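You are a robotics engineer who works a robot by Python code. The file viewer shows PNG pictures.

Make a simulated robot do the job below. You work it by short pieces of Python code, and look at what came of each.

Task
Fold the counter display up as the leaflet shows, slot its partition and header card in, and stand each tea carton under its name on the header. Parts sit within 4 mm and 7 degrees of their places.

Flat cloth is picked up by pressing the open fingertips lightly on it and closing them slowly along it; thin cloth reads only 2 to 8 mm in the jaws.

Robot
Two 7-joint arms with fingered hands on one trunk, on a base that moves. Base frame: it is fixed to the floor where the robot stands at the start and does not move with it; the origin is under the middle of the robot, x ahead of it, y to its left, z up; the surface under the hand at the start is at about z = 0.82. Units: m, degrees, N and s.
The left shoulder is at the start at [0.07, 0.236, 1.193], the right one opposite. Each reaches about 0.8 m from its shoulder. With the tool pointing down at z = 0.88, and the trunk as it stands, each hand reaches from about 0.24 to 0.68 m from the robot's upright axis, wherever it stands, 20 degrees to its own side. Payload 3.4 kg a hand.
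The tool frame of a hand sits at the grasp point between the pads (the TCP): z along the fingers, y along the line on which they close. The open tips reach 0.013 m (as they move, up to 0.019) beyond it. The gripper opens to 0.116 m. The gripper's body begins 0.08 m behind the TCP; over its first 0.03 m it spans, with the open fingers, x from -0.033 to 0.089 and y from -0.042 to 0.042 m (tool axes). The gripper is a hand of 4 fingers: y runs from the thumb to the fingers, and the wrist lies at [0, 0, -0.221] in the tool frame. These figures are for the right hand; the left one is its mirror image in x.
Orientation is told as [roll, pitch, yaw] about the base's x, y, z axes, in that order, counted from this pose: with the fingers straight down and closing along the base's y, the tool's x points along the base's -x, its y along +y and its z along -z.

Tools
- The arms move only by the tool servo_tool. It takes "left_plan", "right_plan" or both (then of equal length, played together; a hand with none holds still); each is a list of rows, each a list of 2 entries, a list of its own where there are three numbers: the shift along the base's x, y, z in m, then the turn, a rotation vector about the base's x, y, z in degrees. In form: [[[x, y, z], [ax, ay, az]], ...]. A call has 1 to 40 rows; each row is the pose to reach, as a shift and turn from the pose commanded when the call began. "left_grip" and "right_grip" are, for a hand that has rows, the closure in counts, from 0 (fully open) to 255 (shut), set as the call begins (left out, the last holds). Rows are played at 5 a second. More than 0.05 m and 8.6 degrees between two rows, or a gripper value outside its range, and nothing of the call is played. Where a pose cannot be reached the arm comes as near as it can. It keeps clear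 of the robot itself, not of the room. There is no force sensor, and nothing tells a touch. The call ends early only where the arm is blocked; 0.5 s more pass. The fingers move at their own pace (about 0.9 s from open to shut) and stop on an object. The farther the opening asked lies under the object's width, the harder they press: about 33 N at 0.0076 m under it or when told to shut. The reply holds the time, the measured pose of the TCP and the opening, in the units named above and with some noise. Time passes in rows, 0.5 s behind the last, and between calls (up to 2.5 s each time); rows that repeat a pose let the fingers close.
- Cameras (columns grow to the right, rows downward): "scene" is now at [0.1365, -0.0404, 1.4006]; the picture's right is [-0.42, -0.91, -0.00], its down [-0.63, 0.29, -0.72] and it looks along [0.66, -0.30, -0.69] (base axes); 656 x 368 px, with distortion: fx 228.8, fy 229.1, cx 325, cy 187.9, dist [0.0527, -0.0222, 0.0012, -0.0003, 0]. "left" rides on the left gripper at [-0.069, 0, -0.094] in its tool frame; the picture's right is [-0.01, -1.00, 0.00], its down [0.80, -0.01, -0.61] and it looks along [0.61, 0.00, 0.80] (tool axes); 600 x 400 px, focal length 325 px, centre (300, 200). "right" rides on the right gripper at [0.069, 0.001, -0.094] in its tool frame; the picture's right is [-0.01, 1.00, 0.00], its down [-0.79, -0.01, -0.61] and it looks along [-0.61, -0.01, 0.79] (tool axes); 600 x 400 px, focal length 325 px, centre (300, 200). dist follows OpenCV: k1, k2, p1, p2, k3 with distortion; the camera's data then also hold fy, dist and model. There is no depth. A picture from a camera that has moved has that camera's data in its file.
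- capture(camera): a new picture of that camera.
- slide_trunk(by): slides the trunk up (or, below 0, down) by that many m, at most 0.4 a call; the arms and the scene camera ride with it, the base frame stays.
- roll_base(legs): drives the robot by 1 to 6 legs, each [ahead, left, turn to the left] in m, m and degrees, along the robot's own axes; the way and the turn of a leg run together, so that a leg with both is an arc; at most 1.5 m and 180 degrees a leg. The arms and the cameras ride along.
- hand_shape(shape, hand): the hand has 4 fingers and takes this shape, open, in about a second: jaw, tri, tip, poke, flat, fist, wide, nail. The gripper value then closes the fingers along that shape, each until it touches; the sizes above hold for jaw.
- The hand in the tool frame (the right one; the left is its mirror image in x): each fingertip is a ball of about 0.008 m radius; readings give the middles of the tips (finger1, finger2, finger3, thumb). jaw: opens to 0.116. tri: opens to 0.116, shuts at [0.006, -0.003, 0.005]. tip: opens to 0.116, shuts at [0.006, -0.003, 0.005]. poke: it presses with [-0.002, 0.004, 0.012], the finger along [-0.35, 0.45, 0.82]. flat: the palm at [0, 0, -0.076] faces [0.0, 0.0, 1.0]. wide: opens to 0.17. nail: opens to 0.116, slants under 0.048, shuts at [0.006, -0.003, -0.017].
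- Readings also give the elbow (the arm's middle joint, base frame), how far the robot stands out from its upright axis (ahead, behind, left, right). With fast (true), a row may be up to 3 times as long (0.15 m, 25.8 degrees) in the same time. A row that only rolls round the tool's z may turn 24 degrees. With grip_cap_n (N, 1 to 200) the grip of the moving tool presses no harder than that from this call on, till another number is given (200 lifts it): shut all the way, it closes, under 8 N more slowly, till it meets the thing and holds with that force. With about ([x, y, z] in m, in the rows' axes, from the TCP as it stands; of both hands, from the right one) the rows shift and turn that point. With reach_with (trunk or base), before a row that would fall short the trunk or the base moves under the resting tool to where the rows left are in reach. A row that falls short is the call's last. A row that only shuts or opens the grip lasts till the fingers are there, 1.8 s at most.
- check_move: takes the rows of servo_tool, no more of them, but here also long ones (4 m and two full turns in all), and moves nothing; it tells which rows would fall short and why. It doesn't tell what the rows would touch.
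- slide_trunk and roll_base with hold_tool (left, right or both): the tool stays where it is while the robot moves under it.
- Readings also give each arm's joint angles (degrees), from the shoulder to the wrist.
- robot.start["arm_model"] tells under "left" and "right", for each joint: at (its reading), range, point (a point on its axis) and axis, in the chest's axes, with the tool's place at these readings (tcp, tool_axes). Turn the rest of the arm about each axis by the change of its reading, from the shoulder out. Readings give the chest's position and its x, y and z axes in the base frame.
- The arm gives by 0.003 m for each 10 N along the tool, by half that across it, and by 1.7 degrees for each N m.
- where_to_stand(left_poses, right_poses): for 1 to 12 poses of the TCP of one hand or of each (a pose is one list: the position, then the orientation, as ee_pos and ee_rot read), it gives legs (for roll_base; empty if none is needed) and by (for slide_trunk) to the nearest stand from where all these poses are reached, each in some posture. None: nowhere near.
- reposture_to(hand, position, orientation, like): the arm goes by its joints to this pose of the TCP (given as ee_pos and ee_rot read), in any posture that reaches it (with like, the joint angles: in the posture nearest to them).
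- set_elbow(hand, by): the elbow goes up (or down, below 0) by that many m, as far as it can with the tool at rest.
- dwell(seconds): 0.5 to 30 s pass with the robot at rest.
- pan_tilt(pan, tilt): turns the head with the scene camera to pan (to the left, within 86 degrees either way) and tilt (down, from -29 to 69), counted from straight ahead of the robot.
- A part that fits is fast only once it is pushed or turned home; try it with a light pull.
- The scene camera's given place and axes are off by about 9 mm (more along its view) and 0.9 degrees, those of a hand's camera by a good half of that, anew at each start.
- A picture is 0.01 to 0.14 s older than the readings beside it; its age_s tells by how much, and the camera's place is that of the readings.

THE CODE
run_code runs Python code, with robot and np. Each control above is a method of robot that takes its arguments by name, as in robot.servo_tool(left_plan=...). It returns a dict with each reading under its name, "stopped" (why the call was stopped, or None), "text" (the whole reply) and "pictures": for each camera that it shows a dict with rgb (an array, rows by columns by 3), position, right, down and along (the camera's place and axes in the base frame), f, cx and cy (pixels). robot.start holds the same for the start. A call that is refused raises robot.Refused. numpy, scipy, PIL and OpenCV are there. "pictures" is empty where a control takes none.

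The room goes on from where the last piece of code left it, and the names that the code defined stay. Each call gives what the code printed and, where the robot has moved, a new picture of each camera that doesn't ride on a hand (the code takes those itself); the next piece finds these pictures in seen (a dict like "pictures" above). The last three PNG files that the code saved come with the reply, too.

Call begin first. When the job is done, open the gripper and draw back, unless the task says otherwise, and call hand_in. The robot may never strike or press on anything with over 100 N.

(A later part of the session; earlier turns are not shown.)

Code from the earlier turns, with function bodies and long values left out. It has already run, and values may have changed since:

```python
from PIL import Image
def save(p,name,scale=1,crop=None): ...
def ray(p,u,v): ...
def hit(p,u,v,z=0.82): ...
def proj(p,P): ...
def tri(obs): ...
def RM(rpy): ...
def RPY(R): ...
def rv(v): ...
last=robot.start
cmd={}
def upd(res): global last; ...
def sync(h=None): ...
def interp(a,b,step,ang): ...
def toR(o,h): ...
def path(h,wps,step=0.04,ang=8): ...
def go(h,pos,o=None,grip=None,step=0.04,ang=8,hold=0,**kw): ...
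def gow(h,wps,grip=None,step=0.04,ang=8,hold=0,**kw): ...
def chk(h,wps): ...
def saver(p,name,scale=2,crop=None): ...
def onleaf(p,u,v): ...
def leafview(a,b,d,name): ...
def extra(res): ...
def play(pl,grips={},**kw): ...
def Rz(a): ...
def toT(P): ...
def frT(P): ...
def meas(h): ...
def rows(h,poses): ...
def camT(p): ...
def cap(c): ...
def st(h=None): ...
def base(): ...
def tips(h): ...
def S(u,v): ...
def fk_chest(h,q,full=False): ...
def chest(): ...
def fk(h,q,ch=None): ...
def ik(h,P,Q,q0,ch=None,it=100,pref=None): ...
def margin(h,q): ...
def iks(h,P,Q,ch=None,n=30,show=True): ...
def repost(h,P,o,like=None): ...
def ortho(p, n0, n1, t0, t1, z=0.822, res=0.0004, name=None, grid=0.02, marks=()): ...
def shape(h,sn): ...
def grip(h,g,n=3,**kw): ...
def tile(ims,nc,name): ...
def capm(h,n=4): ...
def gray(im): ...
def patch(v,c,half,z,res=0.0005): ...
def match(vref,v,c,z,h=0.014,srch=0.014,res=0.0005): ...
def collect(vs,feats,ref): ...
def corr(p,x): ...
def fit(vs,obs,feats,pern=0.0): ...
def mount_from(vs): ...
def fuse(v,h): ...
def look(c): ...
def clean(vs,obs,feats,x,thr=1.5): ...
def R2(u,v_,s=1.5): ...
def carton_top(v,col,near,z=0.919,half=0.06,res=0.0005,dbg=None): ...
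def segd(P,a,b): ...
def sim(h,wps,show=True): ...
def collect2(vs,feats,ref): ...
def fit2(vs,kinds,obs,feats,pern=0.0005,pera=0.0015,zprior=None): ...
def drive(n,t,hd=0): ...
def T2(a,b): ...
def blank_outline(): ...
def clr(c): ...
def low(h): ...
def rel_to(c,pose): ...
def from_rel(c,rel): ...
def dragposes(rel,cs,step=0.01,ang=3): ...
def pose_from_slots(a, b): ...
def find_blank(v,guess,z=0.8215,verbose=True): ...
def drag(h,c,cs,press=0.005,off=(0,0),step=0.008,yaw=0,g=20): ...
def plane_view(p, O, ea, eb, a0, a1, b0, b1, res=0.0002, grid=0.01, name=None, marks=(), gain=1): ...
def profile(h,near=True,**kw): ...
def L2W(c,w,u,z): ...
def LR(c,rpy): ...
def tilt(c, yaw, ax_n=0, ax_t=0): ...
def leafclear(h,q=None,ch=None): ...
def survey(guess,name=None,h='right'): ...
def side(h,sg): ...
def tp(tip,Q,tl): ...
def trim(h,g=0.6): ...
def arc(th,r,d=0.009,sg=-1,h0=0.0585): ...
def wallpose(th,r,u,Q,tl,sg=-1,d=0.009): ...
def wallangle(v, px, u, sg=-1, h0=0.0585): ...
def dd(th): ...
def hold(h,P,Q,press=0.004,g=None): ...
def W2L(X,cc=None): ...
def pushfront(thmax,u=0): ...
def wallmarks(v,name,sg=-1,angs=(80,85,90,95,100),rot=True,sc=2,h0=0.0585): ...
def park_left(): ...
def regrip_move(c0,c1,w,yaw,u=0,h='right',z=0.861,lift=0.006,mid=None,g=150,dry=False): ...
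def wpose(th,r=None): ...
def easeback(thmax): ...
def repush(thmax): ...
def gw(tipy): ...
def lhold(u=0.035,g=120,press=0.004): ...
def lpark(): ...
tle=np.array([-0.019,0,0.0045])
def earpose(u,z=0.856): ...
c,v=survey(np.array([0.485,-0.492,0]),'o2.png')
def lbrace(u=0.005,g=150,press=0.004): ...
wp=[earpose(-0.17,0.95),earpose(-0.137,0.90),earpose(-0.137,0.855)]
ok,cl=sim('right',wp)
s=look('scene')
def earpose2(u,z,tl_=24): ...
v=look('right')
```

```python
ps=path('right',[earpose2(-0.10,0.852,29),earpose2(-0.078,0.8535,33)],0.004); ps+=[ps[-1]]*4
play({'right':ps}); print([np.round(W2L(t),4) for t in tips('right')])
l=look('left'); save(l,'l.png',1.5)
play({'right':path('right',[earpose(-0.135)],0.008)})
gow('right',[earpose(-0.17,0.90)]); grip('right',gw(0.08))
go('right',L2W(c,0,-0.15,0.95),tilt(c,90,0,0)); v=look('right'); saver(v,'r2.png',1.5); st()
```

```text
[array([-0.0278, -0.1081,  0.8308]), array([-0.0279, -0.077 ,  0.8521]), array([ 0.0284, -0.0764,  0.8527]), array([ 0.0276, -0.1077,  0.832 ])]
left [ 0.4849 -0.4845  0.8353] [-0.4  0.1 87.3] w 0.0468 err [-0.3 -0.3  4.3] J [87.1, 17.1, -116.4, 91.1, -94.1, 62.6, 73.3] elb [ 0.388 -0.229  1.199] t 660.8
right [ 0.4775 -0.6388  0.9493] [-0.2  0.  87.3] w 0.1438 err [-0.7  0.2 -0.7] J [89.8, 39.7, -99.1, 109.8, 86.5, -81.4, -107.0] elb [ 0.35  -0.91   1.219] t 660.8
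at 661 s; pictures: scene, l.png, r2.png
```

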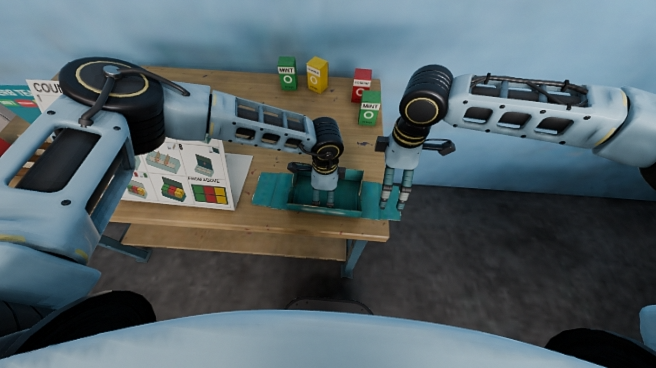

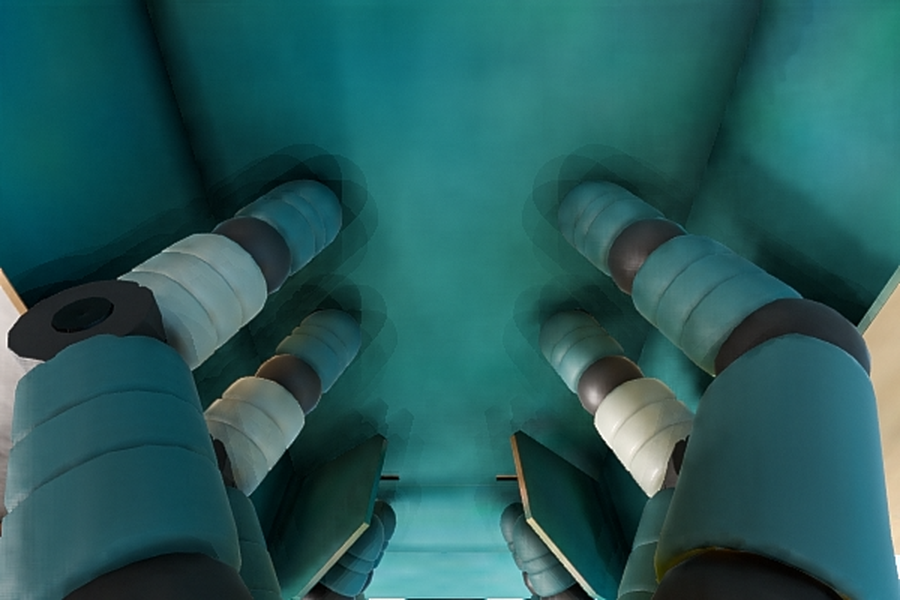

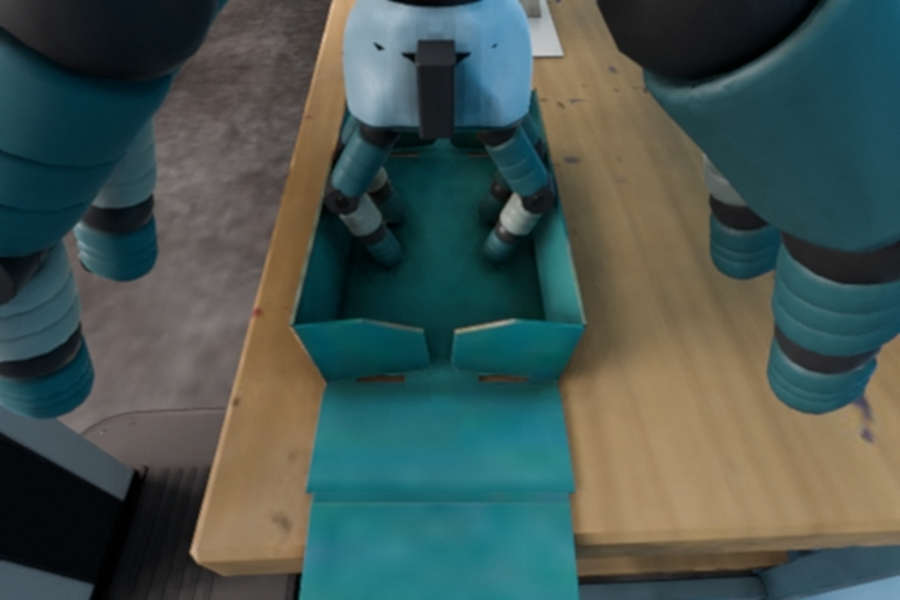

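```python
print(find_blank(v,c))
for uv in ((327,383),(558,382),(308,494),(574,492)): print(W2L(hit(v,*R2(*uv),0.8215)))
UH=-0.099
def endarc(th,r,d=0.009):
    a=np.radians(th); return UH-r*np.cos(a)-d*np.sin(a), 0.8208+r*np.sin(a)-d*np.cos(a)
def endpose(th):
    r=np.interp(th,[0,15,25,40,60,80,95],[0.096,0.093,0.088,0.077,0.058,0.044,0.042]); u,z=endarc(th,r)
    return earpose2(u,z,np.interp(th,[0,25,40,60,90],[60,58,52,45,40]))
wp=[earpose2(-0.24,0.93,35),earpose2(-0.232,0.806,60),earpose2(-0.195,0.806,60)]
allp=wp+[endpose(th) for th in range(0,96,12)]
for P,Q in allp: print(np.round(P+Q@[0.019,0,0.0045],3),np.round(P+Q@[0.089,0,-0.08],3))
sim('right',allp); r_=chk('right',allp)
```

```text
blank [ 0.487 -0.49 ] -2.99 slots 3 scale 0.9919
[ 0.487  -0.49   -2.9851]
[-0.0579 -0.0978  0.8215]
[ 0.0602 -0.098   0.8215]
[-0.0582 -0.1527  0.8215]
[ 0.0594 -0.1526  0.8215]
[ 0.473 -0.76   0.908] [ 0.468 -0.866  0.937]
[ 0.474 -0.74   0.773] [ 0.469 -0.848  0.755]
[ 0.475 -0.703  0.773] [ 0.47  -0.811  0.755]
[ 0.475 -0.703  0.779] [ 0.47  -0.811  0.761]
[ 0.475 -0.701  0.799] [ 0.471 -0.809  0.782]
[ 0.476 -0.693  0.816] [ 0.471 -0.801  0.802]
[ 0.476 -0.68   0.83 ] [ 0.471 -0.79   0.824]
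[ 0.477 -0.666  0.838] [ 0.472 -0.776  0.84 ]
[ 0.478 -0.652  0.84 ] [ 0.473 -0.761  0.85 ]
[ 0.478 -0.64   0.839] [ 0.473 -0.748  0.853]
[ 0.479 -0.63   0.838] [ 0.474 -0.738  0.856]
ok False margin 3 {'fore': 0.409, 'upper': 0.631, 'hand': 0.372, 'cam': 0.473, 'fing': 0.345} q [  15.   35.  -29.  102.   73.  -75. -150.]
right hand would fall short: row 2, 3, 4, 5, 6 (row 2: joint 7 at its end (1 is at the shoulder); short by 0.056 m and 11.0 degrees; another posture of the arm reaches the last pose; with reach_with the robot looks for a place from which the rows are in reach)
right fingertips at the last pose, as now bent (base frame): [[0.196, -0.72, 0.844], [0.206, -0.693, 0.868], [0.357, -0.747, 0.869], [0.347, -0.774, 0.845]]
at 661 s; pictures: scene
```

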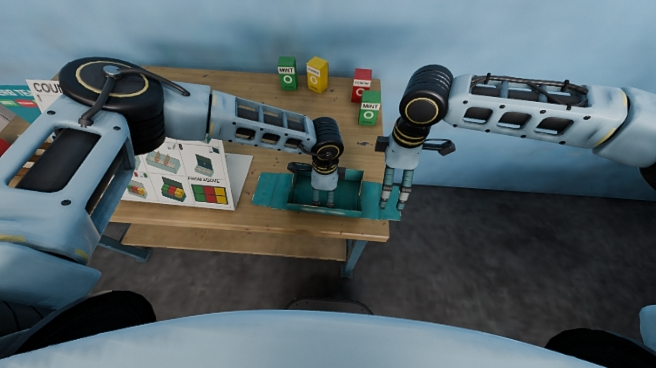

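```python
c=np.array([0.4868,-0.4899,-2.95])
tlo=np.array([0,-0.0385,-0.005])
def endpose(th,tl_=25):
    r=np.interp(th,[0,15,25,40,60,80,95],[0.096,0.093,0.088,0.077,0.060,0.046,0.043]); u,z=endarc(th,r)
    return tp(L2W(c,0,u,z),tilt(c,0,tl_,0),tlo)
def opose(u,z,tl_=25): return tp(L2W(c,0,u,z),tilt(c,0,tl_,0),tlo)
wp=[opose(-0.24,0.95,15),opose(-0.232,0.807),opose(-0.195,0.807)]
allp=wp+[endpose(th) for th in range(0,96,12)]
sim('right',allp); r_=chk('right',allp)
def rollpose(beta,hL=None,r=None,d=0.009):
    b=np.radians(beta); r=np.interp(beta,[0,135,180],[0.038,0.038,0.031]) if r is None else r
    U=np.array([0.0045*np.sin(b/2)**2*1.0,0.0505+0.0022*np.sin(b)])+r*np.array([np.sin(b),np.cos(b)])+d*np.array([-np.cos(b),np.sin(b)])
    hL=np.interp(beta,[0,30,60,90,120,150,180],[0.035,0.031,0.030,0.027,0.025,0.022,0.020]) if hL is None else hL
    Lw=np.array([-0.009,hL]); D=U-Lw; ang=np.degrees(np.arctan2(D[1],D[0])); M=(U+Lw)/2
    Q=tilt(c,0,ang,0); P=L2W(c,0,UH+M[0],0.8208+M[1])-Q@np.array([0,0,0.0045])
    return (P,Q),np.linalg.norm(D),ang
for b in range(15,181,15): print(b,np.round(rollpose(b)[1:],4))
rp=[rollpose(b)[0] for b in range(15,181,15)]
sim('right',[opose(-0.2,0.95,30)]+rp); r_=chk('right',[opose(-0.2,0.95,30)]+rp)
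```

```text
ok True margin 29 {'fore': 0.371, 'upper': 0.628, 'hand': 0.302, 'cam': 0.345, 'fing': 0.229} q [ 75.  41. -99. 104.  85. -52. -26.]
every row is in reach
right fingertips at the last pose, as now bent (base frame): [[0.303, -0.608, 0.913], [0.339, -0.621, 0.913], [0.289, -0.758, 0.846], [0.254, -0.745, 0.846]]
15 [ 0.058  79.8546]
30 [ 0.0615 70.5306]
45 [ 0.0625 61.1645]
60 [ 0.0625 51.9313]
75 [ 0.062  43.4389]
90 [ 0.0602 35.1673]
105 [ 0.0569 26.6099]
120 [ 0.0524 18.0247]
135 [0.0468 9.9098]
150 [0.039  4.7288]
165 [0.0307 0.375 ]
180 [ 0.0225 -1.273 ]
ok True margin 5 {'fore': 0.294, 'upper': 0.565, 'hand': 0.29, 'cam': 0.319, 'fing': 0.232} q [  94.   18. -124.   95.   92.  -59.  -13.]
every row is in reach
right fingertips at the last pose, as now bent (base frame): [[0.299, -0.619, 0.846], [0.335, -0.632, 0.846], [0.28, -0.783, 0.85], [0.245, -0.77, 0.85]]
at 661 s; pictures: scene
```

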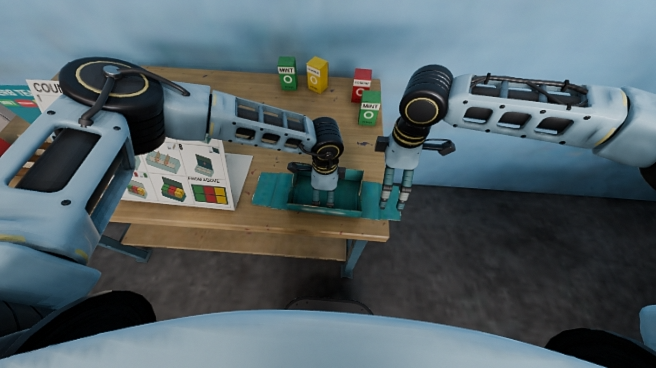

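```python
p0,Q0=cmd['left']; go('left',p0+[0,0,0.010],step=0.005); grip('left',205); trim('left')
QL=tilt(c,90,0,0); PL=L2W(c,0.0,0.042,0.835)
go('left',PL+[0,0,0.008],QL,step=0.015); trim('left',0.4); go('left',PL+[0,0,-0.005],step=0.006); st('left')
gow('right',[(L2W(c,0,-0.2,0.98),tilt(c,45)),wp[0]]); shape('right','nail'); grip('right',120,grip_cap_n=30); trim('right')
gow('right',[wp[1]+(0.025,)]); trim('right')
play({'right':path('right',[wp[2]],0.01)+[endpose(th) for th in range(0,46,4)]}); st()
v=look('right'); saver(v,'r.png',1.5)
s=look('scene'); save(s,'a.png',5,(240,130,440,250))
```

```text
left [ 0.4903 -0.4471  0.8363] [-0.1  0.1 87. ] w 0.0232 err [1.4 0.9 6.3] J [87.7, 23.4, -117.1, 94.1, -94.6, 61.9, 69.4] elb [ 0.38  -0.198  1.2  ] t 665.4
left [ 0.4904 -0.4485  0.8352] [ 0.1  0.1 86.9] w 0.0232 err [ 1.4 -0.6  5.2] J [87.8, 23.3, -117.0, 94.0, -94.3, 62.4, 69.3] elb [ 0.384 -0.199  1.199] t 677.2
right [ 0.4799 -0.6103  0.8781] [25.  0. -3.] w 0.0613 err [-0.7  0.7  0.9] J [75.9, 49.0, -99.4, 107.8, 87.8, -51.9, -31.6] elb [ 0.312 -0.948  1.171] t 677.2
at 677 s; pictures: scene, r.png, a.png
```

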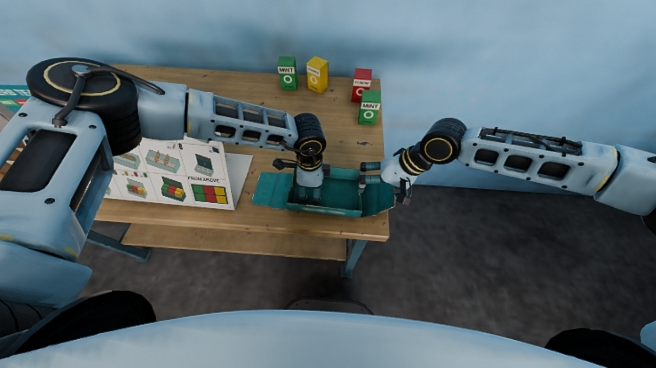

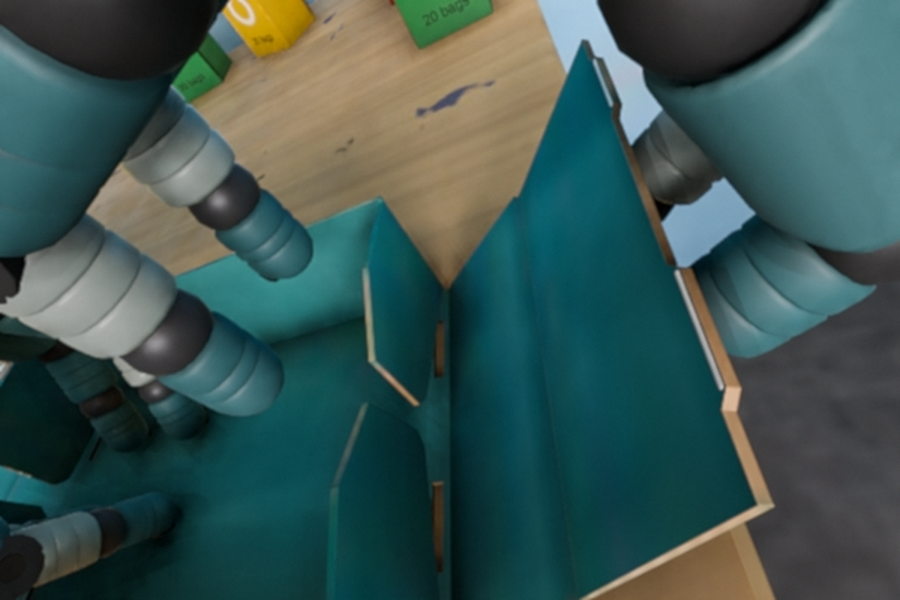

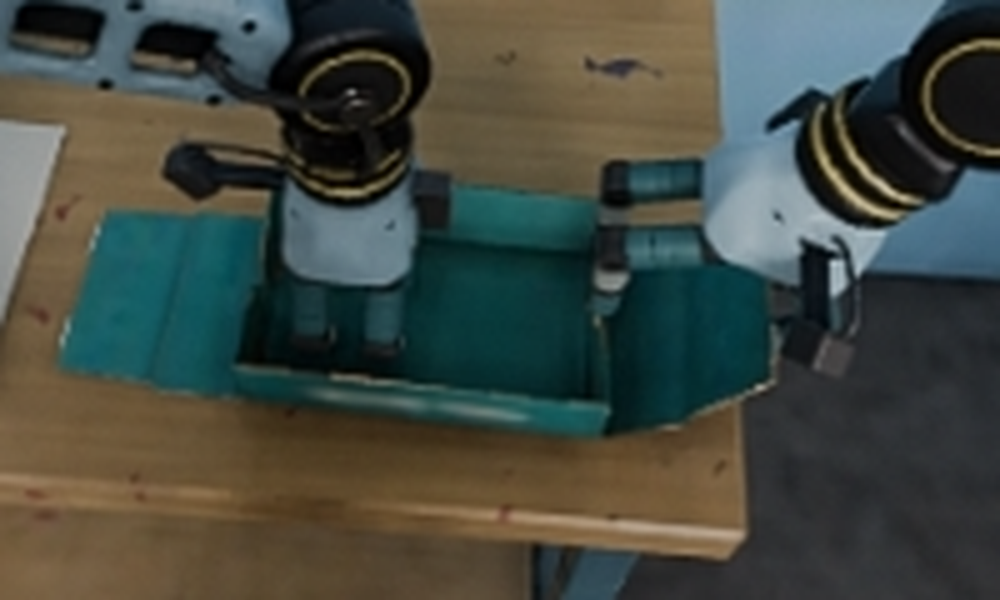

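```python
play({'right':[endpose(th) for th in list(range(48,91,4))+[91,91]]}); st()
v=look('right'); saver(v,'r.png',1.5)
l=look('left'); save(l,'l.png',1.5)
s=look('scene'); save(s,'a.png',5,(240,130,440,250))
```

```text
left [ 0.4904 -0.4486  0.8352] [-0.1 -0.2 87. ] w 0.0226 err [ 1.4 -0.7  5.2] J [87.9, 23.2, -117.1, 94.2, -94.6, 62.3, 69.7] elb [ 0.379 -0.202  1.202] t 680.0
right [ 0.4815 -0.5606  0.8762] [25.  0. -3.] w 0.0613 err [-1.7 -0.6 -0.3] J [76.8, 39.7, -100.5, 104.4, 85.3, -51.2, -24.3] elb [ 0.34  -0.91   1.165] t 680.0
at 680 s; pictures: scene, r.png, l.png, a.png
```

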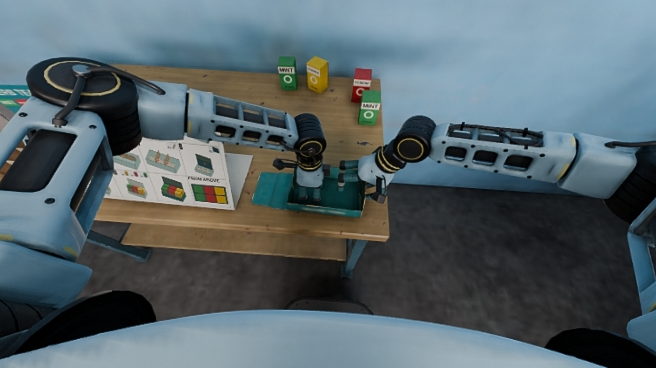

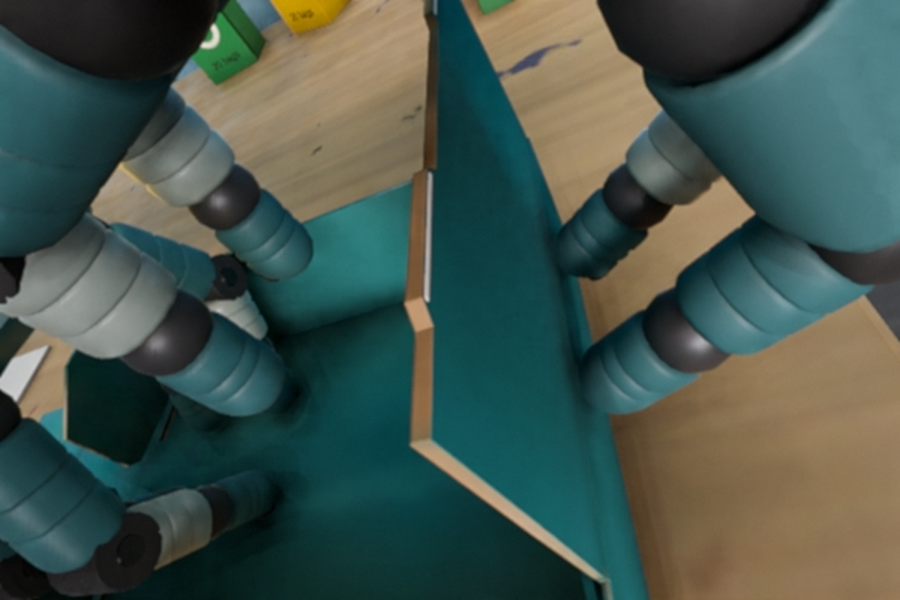

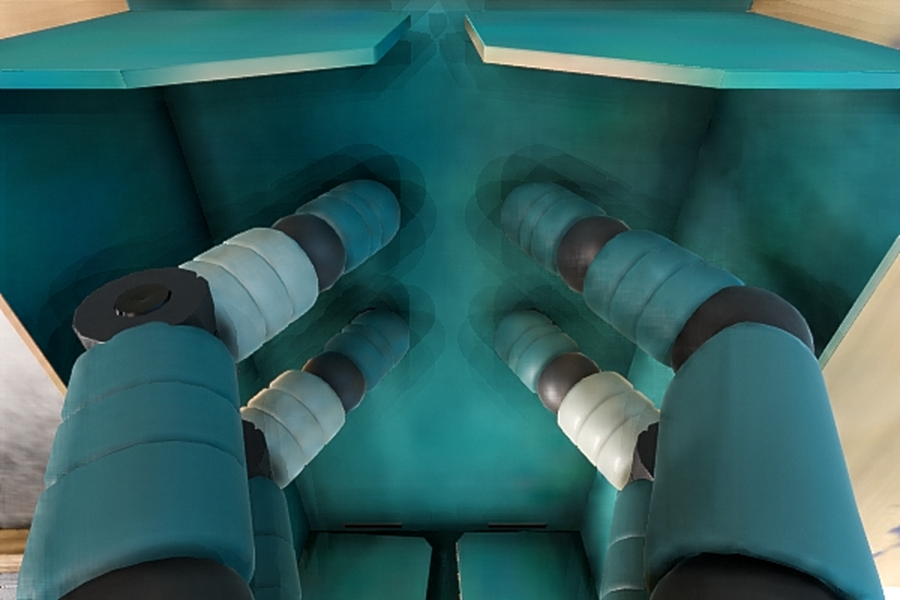

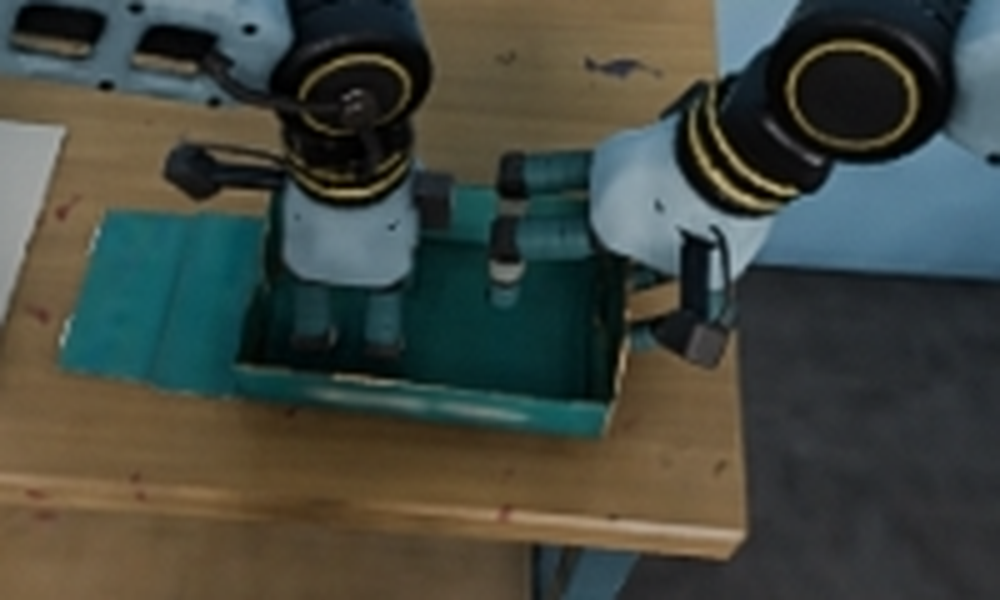

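```python
play({'right':[endpose(92.5)]*2}); upd(robot.dwell(seconds=6)); st('right')
def endpose2(th):
    u,z=endarc(th,0.045); return opose(u,z)
play({'right':[endpose2(th) for th in range(86,44,-6)]})
v=look('right'); saver(v,'r.png',1.5)
s=look('scene'); save(s,'a.png',5,(240,130,440,250))
```

```text
right [ 0.4821 -0.5589  0.8761] [25.2  0.  -2.9] w 0.0613 err [-1.2  0.  -0.3] J [76.7, 39.6, -100.5, 104.4, 85.2, -51.2, -24.2] elb [ 0.34  -0.91   1.165] t 686.5
at 688 s; pictures: scene, r.png, a.png
```

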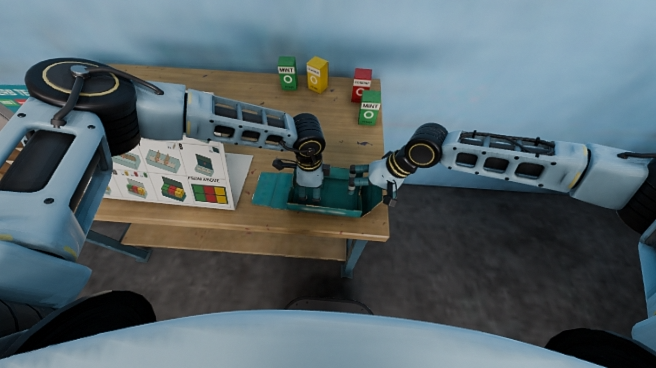

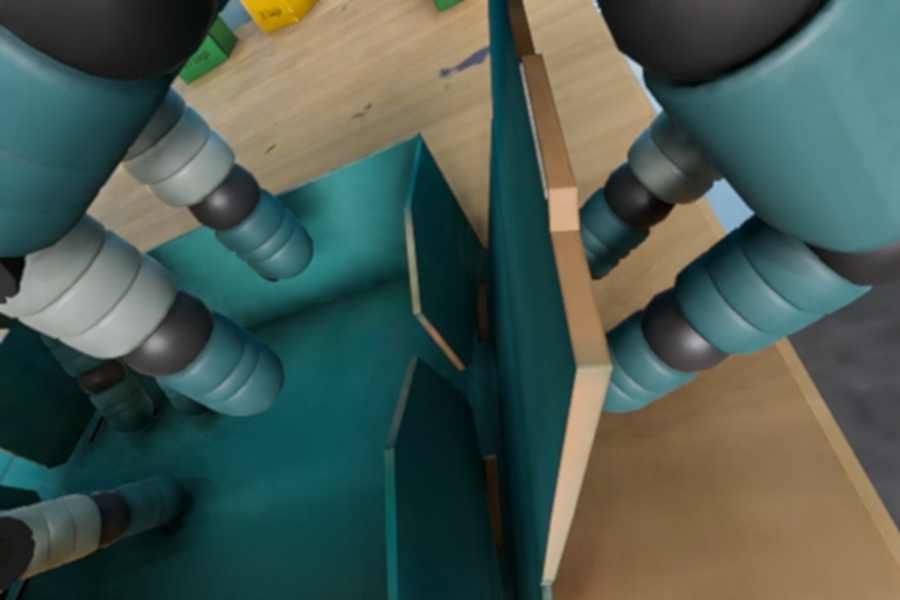

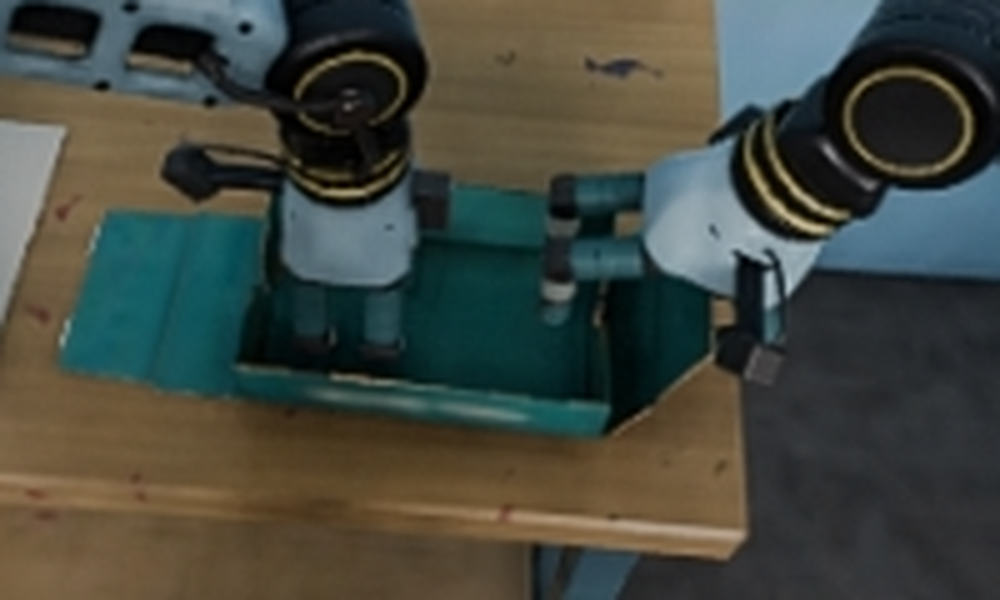

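```python
p0,Q0=cmd['right']; dvec=Rz(c[2])@np.array([0,-np.cos(np.radians(60)),np.sin(np.radians(60))])
go('right',p0+dvec*0.095,step=0.02)
gow('right',[([0.44,-0.68,1.03],[0,0,0])]); shape('right','jaw')
lpark()
c,v=survey(c,'o.png')
regrip_move(c,np.array([0.487,-0.490,-178]),-0.060,90,mid=[np.array([0.49,-0.50,-20]),np.array([0.49,-0.50,-160])])
c,v=survey(np.array([0.485,-0.492,0]),'o2.png')
```

```text
blank [ 0.4847 -0.4887] -3.32 slots 3 scale 0.9955
ok True margin 20 {'fore': 0.156, 'upper': 0.451, 'hand': 0.147, 'cam': 0.137, 'fing': 0.096} q [ 74.   2. -94.  63.  78. -79.  60.]
right [ 0.4234 -0.4832  0.8598] [ 0.   0.  86.7] w 0.0003 err [-1.4  2.  -1.2] J [79.2, 9.3, -105.8, 94.7, 77.2, -73.6, -88.0] elb [ 0.385 -0.777  1.173] t 707.5
[[0.0193, 0.0056, 0.0056], [-0.0194, 0.0056, 0.0042], [-0.019, -0.0058, 0.0045], [0.02, -0.0067, 0.0039]]
right [ 0.5462 -0.4872  0.8604] [ -0.4  -0.3 -87.9] w 0.0003 err [-0.8  0.7 -0.6] J [72.4, 1.3, -92.6, 61.4, 75.9, -79.3, 59.6] elb [ 0.382 -0.731  1.148] t 714.9
blank [ 0.4852 -0.4874] 2.47 slots 2 scale 1.0081
at 721 s; pictures: scene, o.png, o2.png
```

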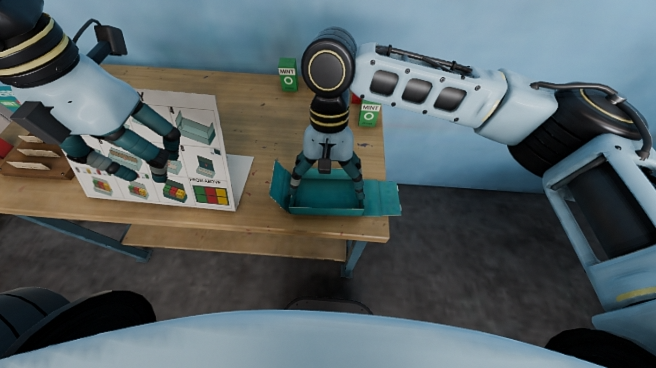

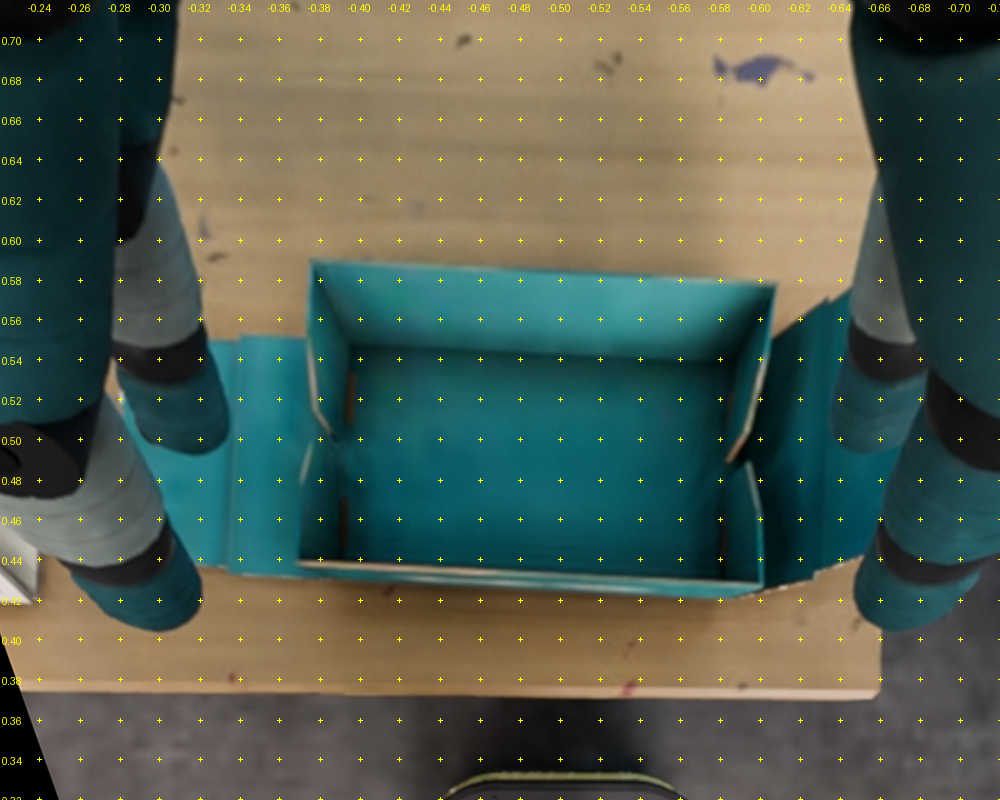

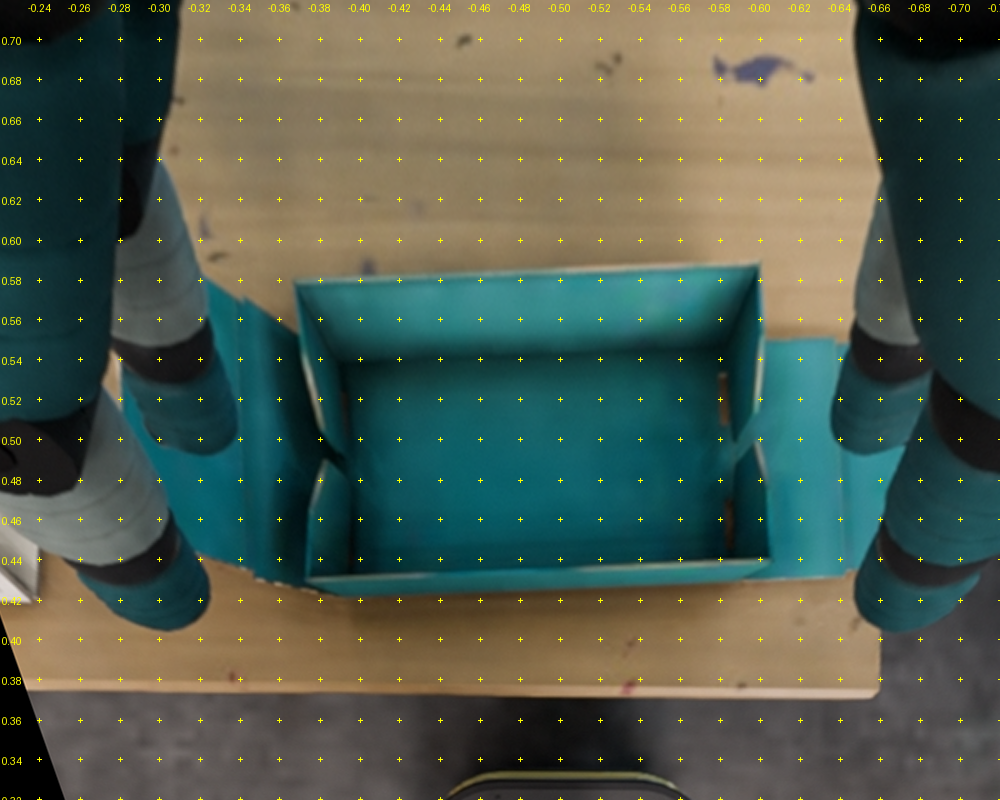

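```python
def lift_pt(v,n,t,z1,z0=0.8215):
    o=v['position']; X=np.array([n,t,z0]); return o+(X-o)*(z1-o[2])/(z0-o[2])
cr=[lift_pt(v,0.72-y*0.0005,-0.22-x*0.0005,0.8705) for x,y in ((295,282),(761,264),(769,561),(305,581))]
print(np.round(cr,4),np.mean(cr,0),np.degrees(np.arctan2(cr[1][0]-cr[0][0],cr[0][1]-cr[1][1])),np.degrees(np.arctan2(cr[2][0]-cr[3][0],cr[3][1]-cr[2][1])))
c=np.array([0.4855,-0.4872,2.3])
go('right',[0.44,-0.68,1.03],[0,0,0])
lbrace(u=0.037,g=205,press=0.005)
wp=[opose(-0.24,0.95,15),opose(-0.232,0.807),opose(-0.195,0.807)]
gow('right',[wp[0]]); shape('right','nail'); grip('right',120,grip_cap_n=30); trim('right')
gow('right',[wp[1]+(0.025,)]); trim('right')
play({'right':path('right',[wp[2]],0.01)+[endpose(th) for th in range(0,46,4)]}); st()
v=look('right'); saver(v,'r.png',1.5)
```

```text
[[ 0.5447 -0.3879  0.8705]
 [ 0.5523 -0.5838  0.8705]
 [ 0.4274 -0.5871  0.8705]
 [ 0.419  -0.3921  0.8705]] [ 0.4859 -0.4877  0.8705] 2.2120420020483262 2.468117913828534
ok True margin 9 {'fore': 0.105, 'upper': 0.157, 'hand': 0.157, 'cam': 0.107, 'fing': 0.164} q [  84.   23. -115.   94.  -98.   64.   76.]
left [ 0.4838 -0.4497  0.8362] [-0.4 -0.2 92.1] w 0.0237 err [-0.2  0.5  6.2] J [84.3, 24.1, -114.2, 94.9, -98.7, 64.4, 76.3] elb [ 0.378 -0.199  1.193] t 729.8
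left [ 0.4842 -0.4501  0.8365] [ 0.   0.  92.1] w 0.0227 err [0.1 0.1 6.5] J [84.1, 24.1, -114.0, 94.5, -98.2, 64.2, 75.8] elb [ 0.377 -0.199  1.191] t 740.4
right [ 0.4885 -0.6091  0.8785] [24.8  0.1  2.2] w 0.0615 err [-1.8 -0.8  1.3] J [61.4, 46.2, -82.1, 102.6, 84.0, -62.1, -40.9] elb [ 0.306 -0.938  1.133] t 740.4
at 740 s; pictures: scene, r.png
```

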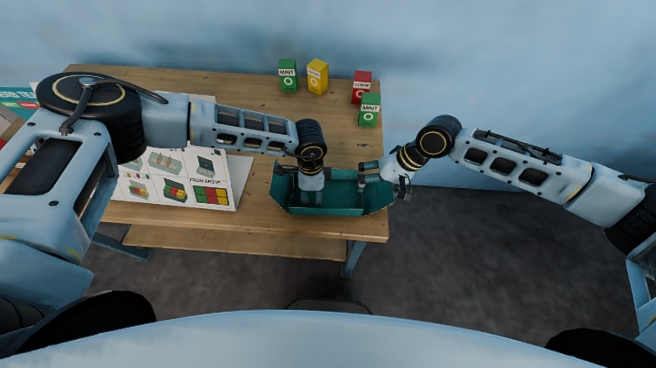

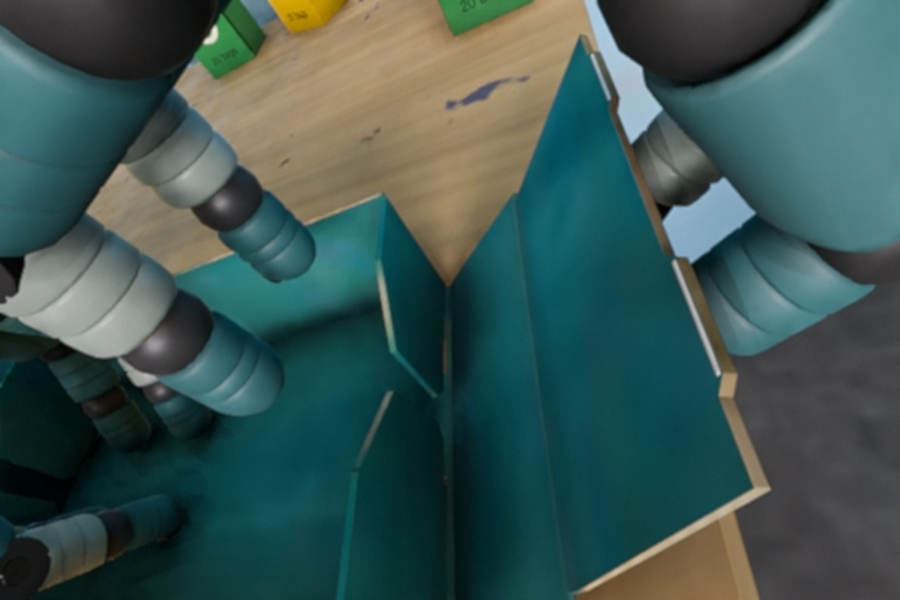

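```python
play({'right':[endpose(th) for th in list(range(48,91,4))+[92,92]]}); st('right')
v=look('right'); saver(v,'r.png',1.5)
upd(robot.dwell(seconds=4))
play({'right':[endpose2(th) for th in range(86,44,-6)]})
p0,Q0=cmd['right']; dvec=Rz(c[2])@np.array([0,-np.cos(np.radians(58)),np.sin(np.radians(58))])
go('right',p0+dvec*0.095,step=0.02)
p0,Q0=cmd['right']; go('right',p0+[0,-0.05,0])
shape('right','jaw')
def gj(chord): return 255*(1-(chord-0.016)/0.116)
grip('right',gj(0.062)); print(last['right_fingertips'])
du=Rz(c[2])@np.array([0,1.,0])
P30,Q30=rollpose(30)[0]
wp=[(P30-du*0.13+[0,0,0.04],Q30),(P30-du*0.085,Q30)]
rp=[rollpose(b)[0] for b in range(30,181,15)]
sim('right',wp+rp); r_=chk('right',wp+rp)
```

```text
right [ 0.4875 -0.5554  0.8773] [24.7  0.   2.2] w 0.0614 err [-0.8  1.2  0.9] J [61.8, 37.5, -82.8, 99.9, 79.9, -62.8, -34.1] elb [ 0.329 -0.904  1.126] t 743.7
[[0.0192, 0.0304, 0.005], [-0.0189, 0.0299, 0.0039], [-0.019, -0.0307, 0.0046], [0.0201, -0.0301, 0.0048]]
ok True margin 17 {'fore': 0.29, 'upper': 0.576, 'hand': 0.287, 'cam': 0.321, 'fing': 0.23} q [  79.   23. -106.   92.   79.  -71.  -20.]
every row is in reach
right fingertips at the last pose, as now bent (base frame): [[0.286, -0.666, 0.84], [0.323, -0.677, 0.841], [0.307, -0.736, 0.842], [0.271, -0.725, 0.842]]
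at 756 s; pictures: scene, r.png
```

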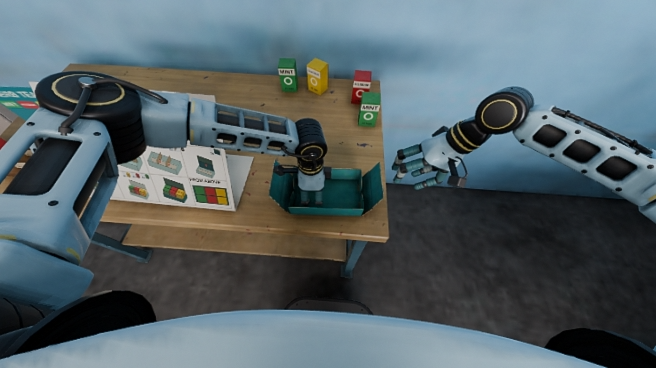

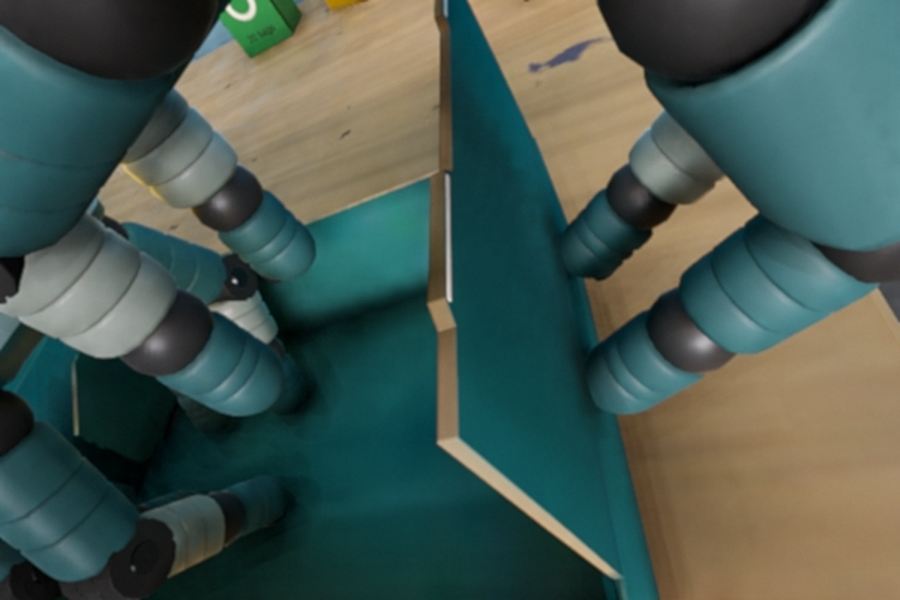

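```python
gow('right',wp[:1]); trim('right'); gow('right',[wp[1]+(0.02,)]); trim('right')
v=look('right'); saver(v,'r0.png',1.5)
play({'right':path('right',[(P30,Q30)],0.006)+[rollpose(b)[0] for b in range(35,91,5)]}); st()
v=look('right'); saver(v,'r.png',1.5)
l=look('left'); save(l,'l.png',1.5)
print([np.round(W2L(t)-[0,UH,0.8208],4) for t in tips('right')])
```

```text
left [ 0.4837 -0.4509  0.8354] [-0.3  0.3 92.3] w 0.023 err [-0.4 -0.7  5.4] J [84.2, 24.3, -114.0, 94.8, -98.6, 63.9, 76.0] elb [ 0.378 -0.195  1.194] t 764.8
right [ 0.488  -0.5732  0.8686] [35.3 -0.2  2.2] w 0.0456 err [-0.9 -0.1 -0.2] J [67.1, 44.8, -93.6, 99.3, 96.6, -46.3, -48.3] elb [ 0.316 -0.93   1.146] t 764.8
[array([-0.0206,  0.0409,  0.0623]), array([0.0176, 0.042 , 0.0629]), array([ 0.0174, -0.0087,  0.0253]), array([-0.0202, -0.0086,  0.0253])]
at 765 s; pictures: scene, r0.png, r.png, l.png
```

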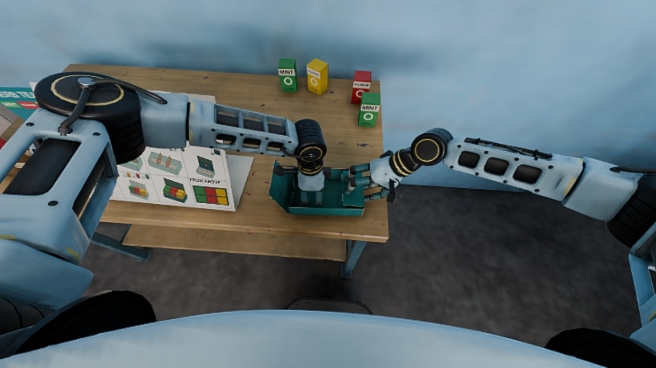

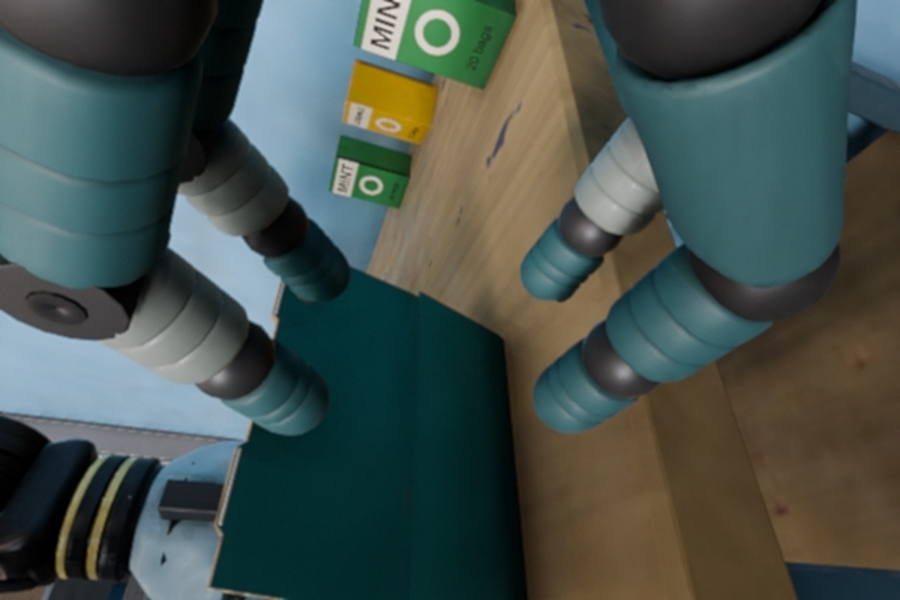

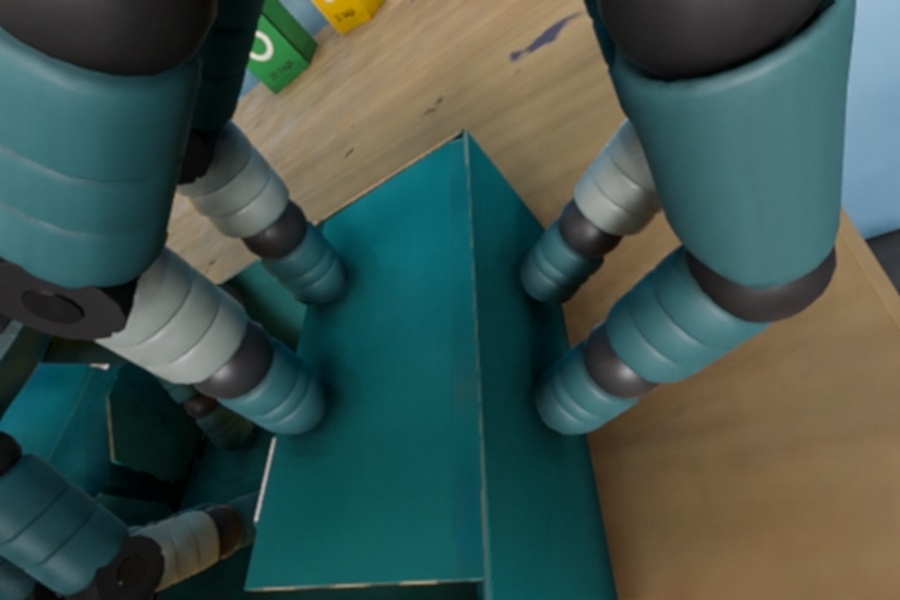

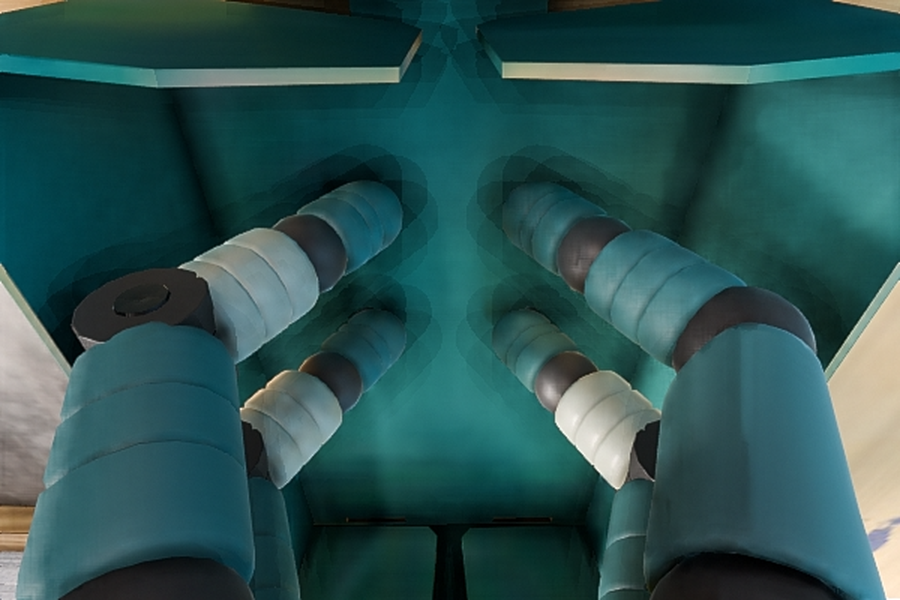

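```python
def rollstep(b0,b1,n=3,**kw):
    ps=[rollpose(b)[0] for b in np.linspace(b0,b1,n+1)[1:]]
    play({'right':ps},{'right':gj(rollpose(b1)[1])},**kw)
    T=[W2L(t)-[0,UH,0.8208] for t in tips('right')]
    print(b1,'U',np.round((T[0]+T[1])[1:]/2,4),'L',np.round((T[2]+T[3])[1:]/2,4),'w',last['right_grip_width'],'want',round(rollpose(b1)[1]-0.016,4))
for b0,b1 in ((90,108),(108,122),(122,134),(134,145)):
    rollstep(b0,b1)
v=look('right'); saver(v,'r.png',1.5)
l=look('left'); save(l,'l.png',1.5)
```

```text
108 U [0.0347 0.0481] L [-0.009   0.0277] w 0.0367 want 0.0401
122 U [0.036  0.0403] L [-0.0095  0.0265] w 0.0345 want 0.0357
134 U [0.0322 0.0344] L [-0.0083  0.0258] w 0.0295 want 0.0312
145 U [0.0252 0.0303] L [-0.0078  0.0247] w 0.0228 want 0.0256
at 771 s; pictures: scene, r.png, l.png
```

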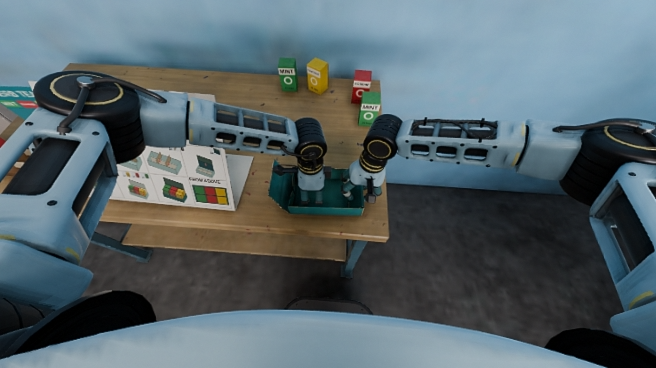

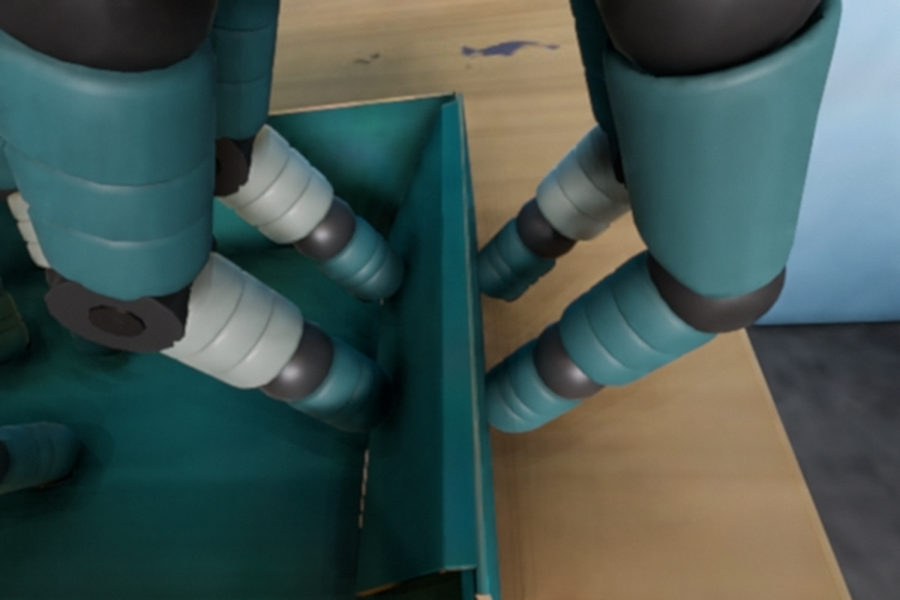

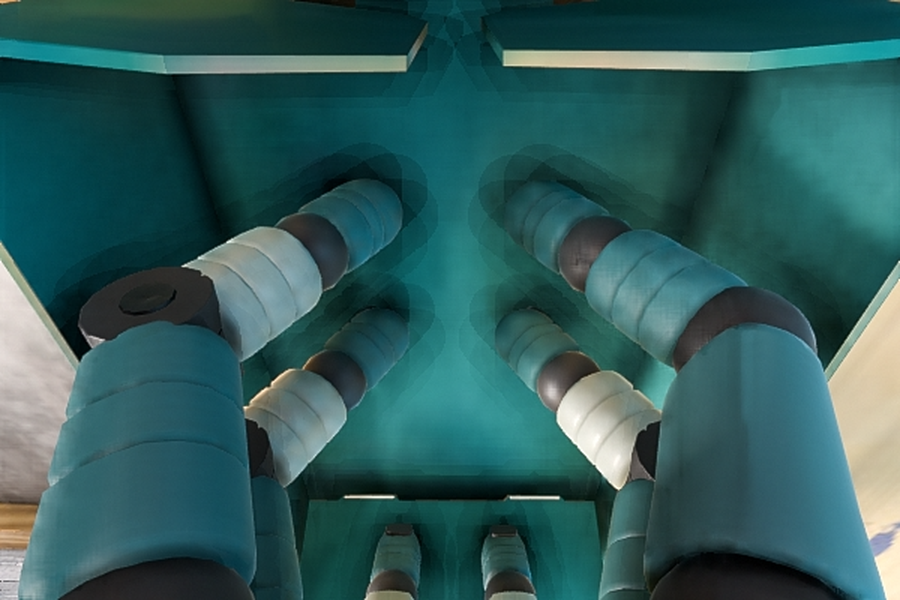

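```python
ims=[]
def tabview(): 
    l=look('left'); return Image.fromarray(l['rgb']).crop((190,290,410,400)).resize((880,440),Image.LANCZOS)
for b0,b1 in ((145,160),(160,172),(172,180)):
    rollstep(b0,b1); ims.append(tabview())
grip('right',255,n=4,grip_cap_n=15); st('right'); print(last['right_fingertips']); ims.append(tabview())
tile(ims,2,'t1.png')
v=look('right'); saver(v,'r.png',1.5)
```

```text
160 U [0.0128 0.0264] L [-0.0059  0.0246] w 0.0178 want 0.0175
172 U [0.0114 0.0255] L [-0.0052  0.0245] w 0.0178 want 0.0109
180 U [0.0111 0.0252] L [-0.0055  0.0244] w 0.0181 want 0.0065
right [ 0.4886 -0.5813  0.8464] [-1.4  0.1  2.2] w 0.017 err [-0.8  2.4  1.4] J [80.8, 22.7, -107.6, 92.2, 79.7, -70.6, -19.5] elb [ 0.376 -0.84   1.177] t 776.1
[[0.0191, 0.0061, -0.0002], [-0.0187, 0.0065, 0.0], [-0.0188, -0.011, 0.0019], [0.0183, -0.011, 0.0019]]
at 776 s; pictures: scene, t1.png, r.png
```

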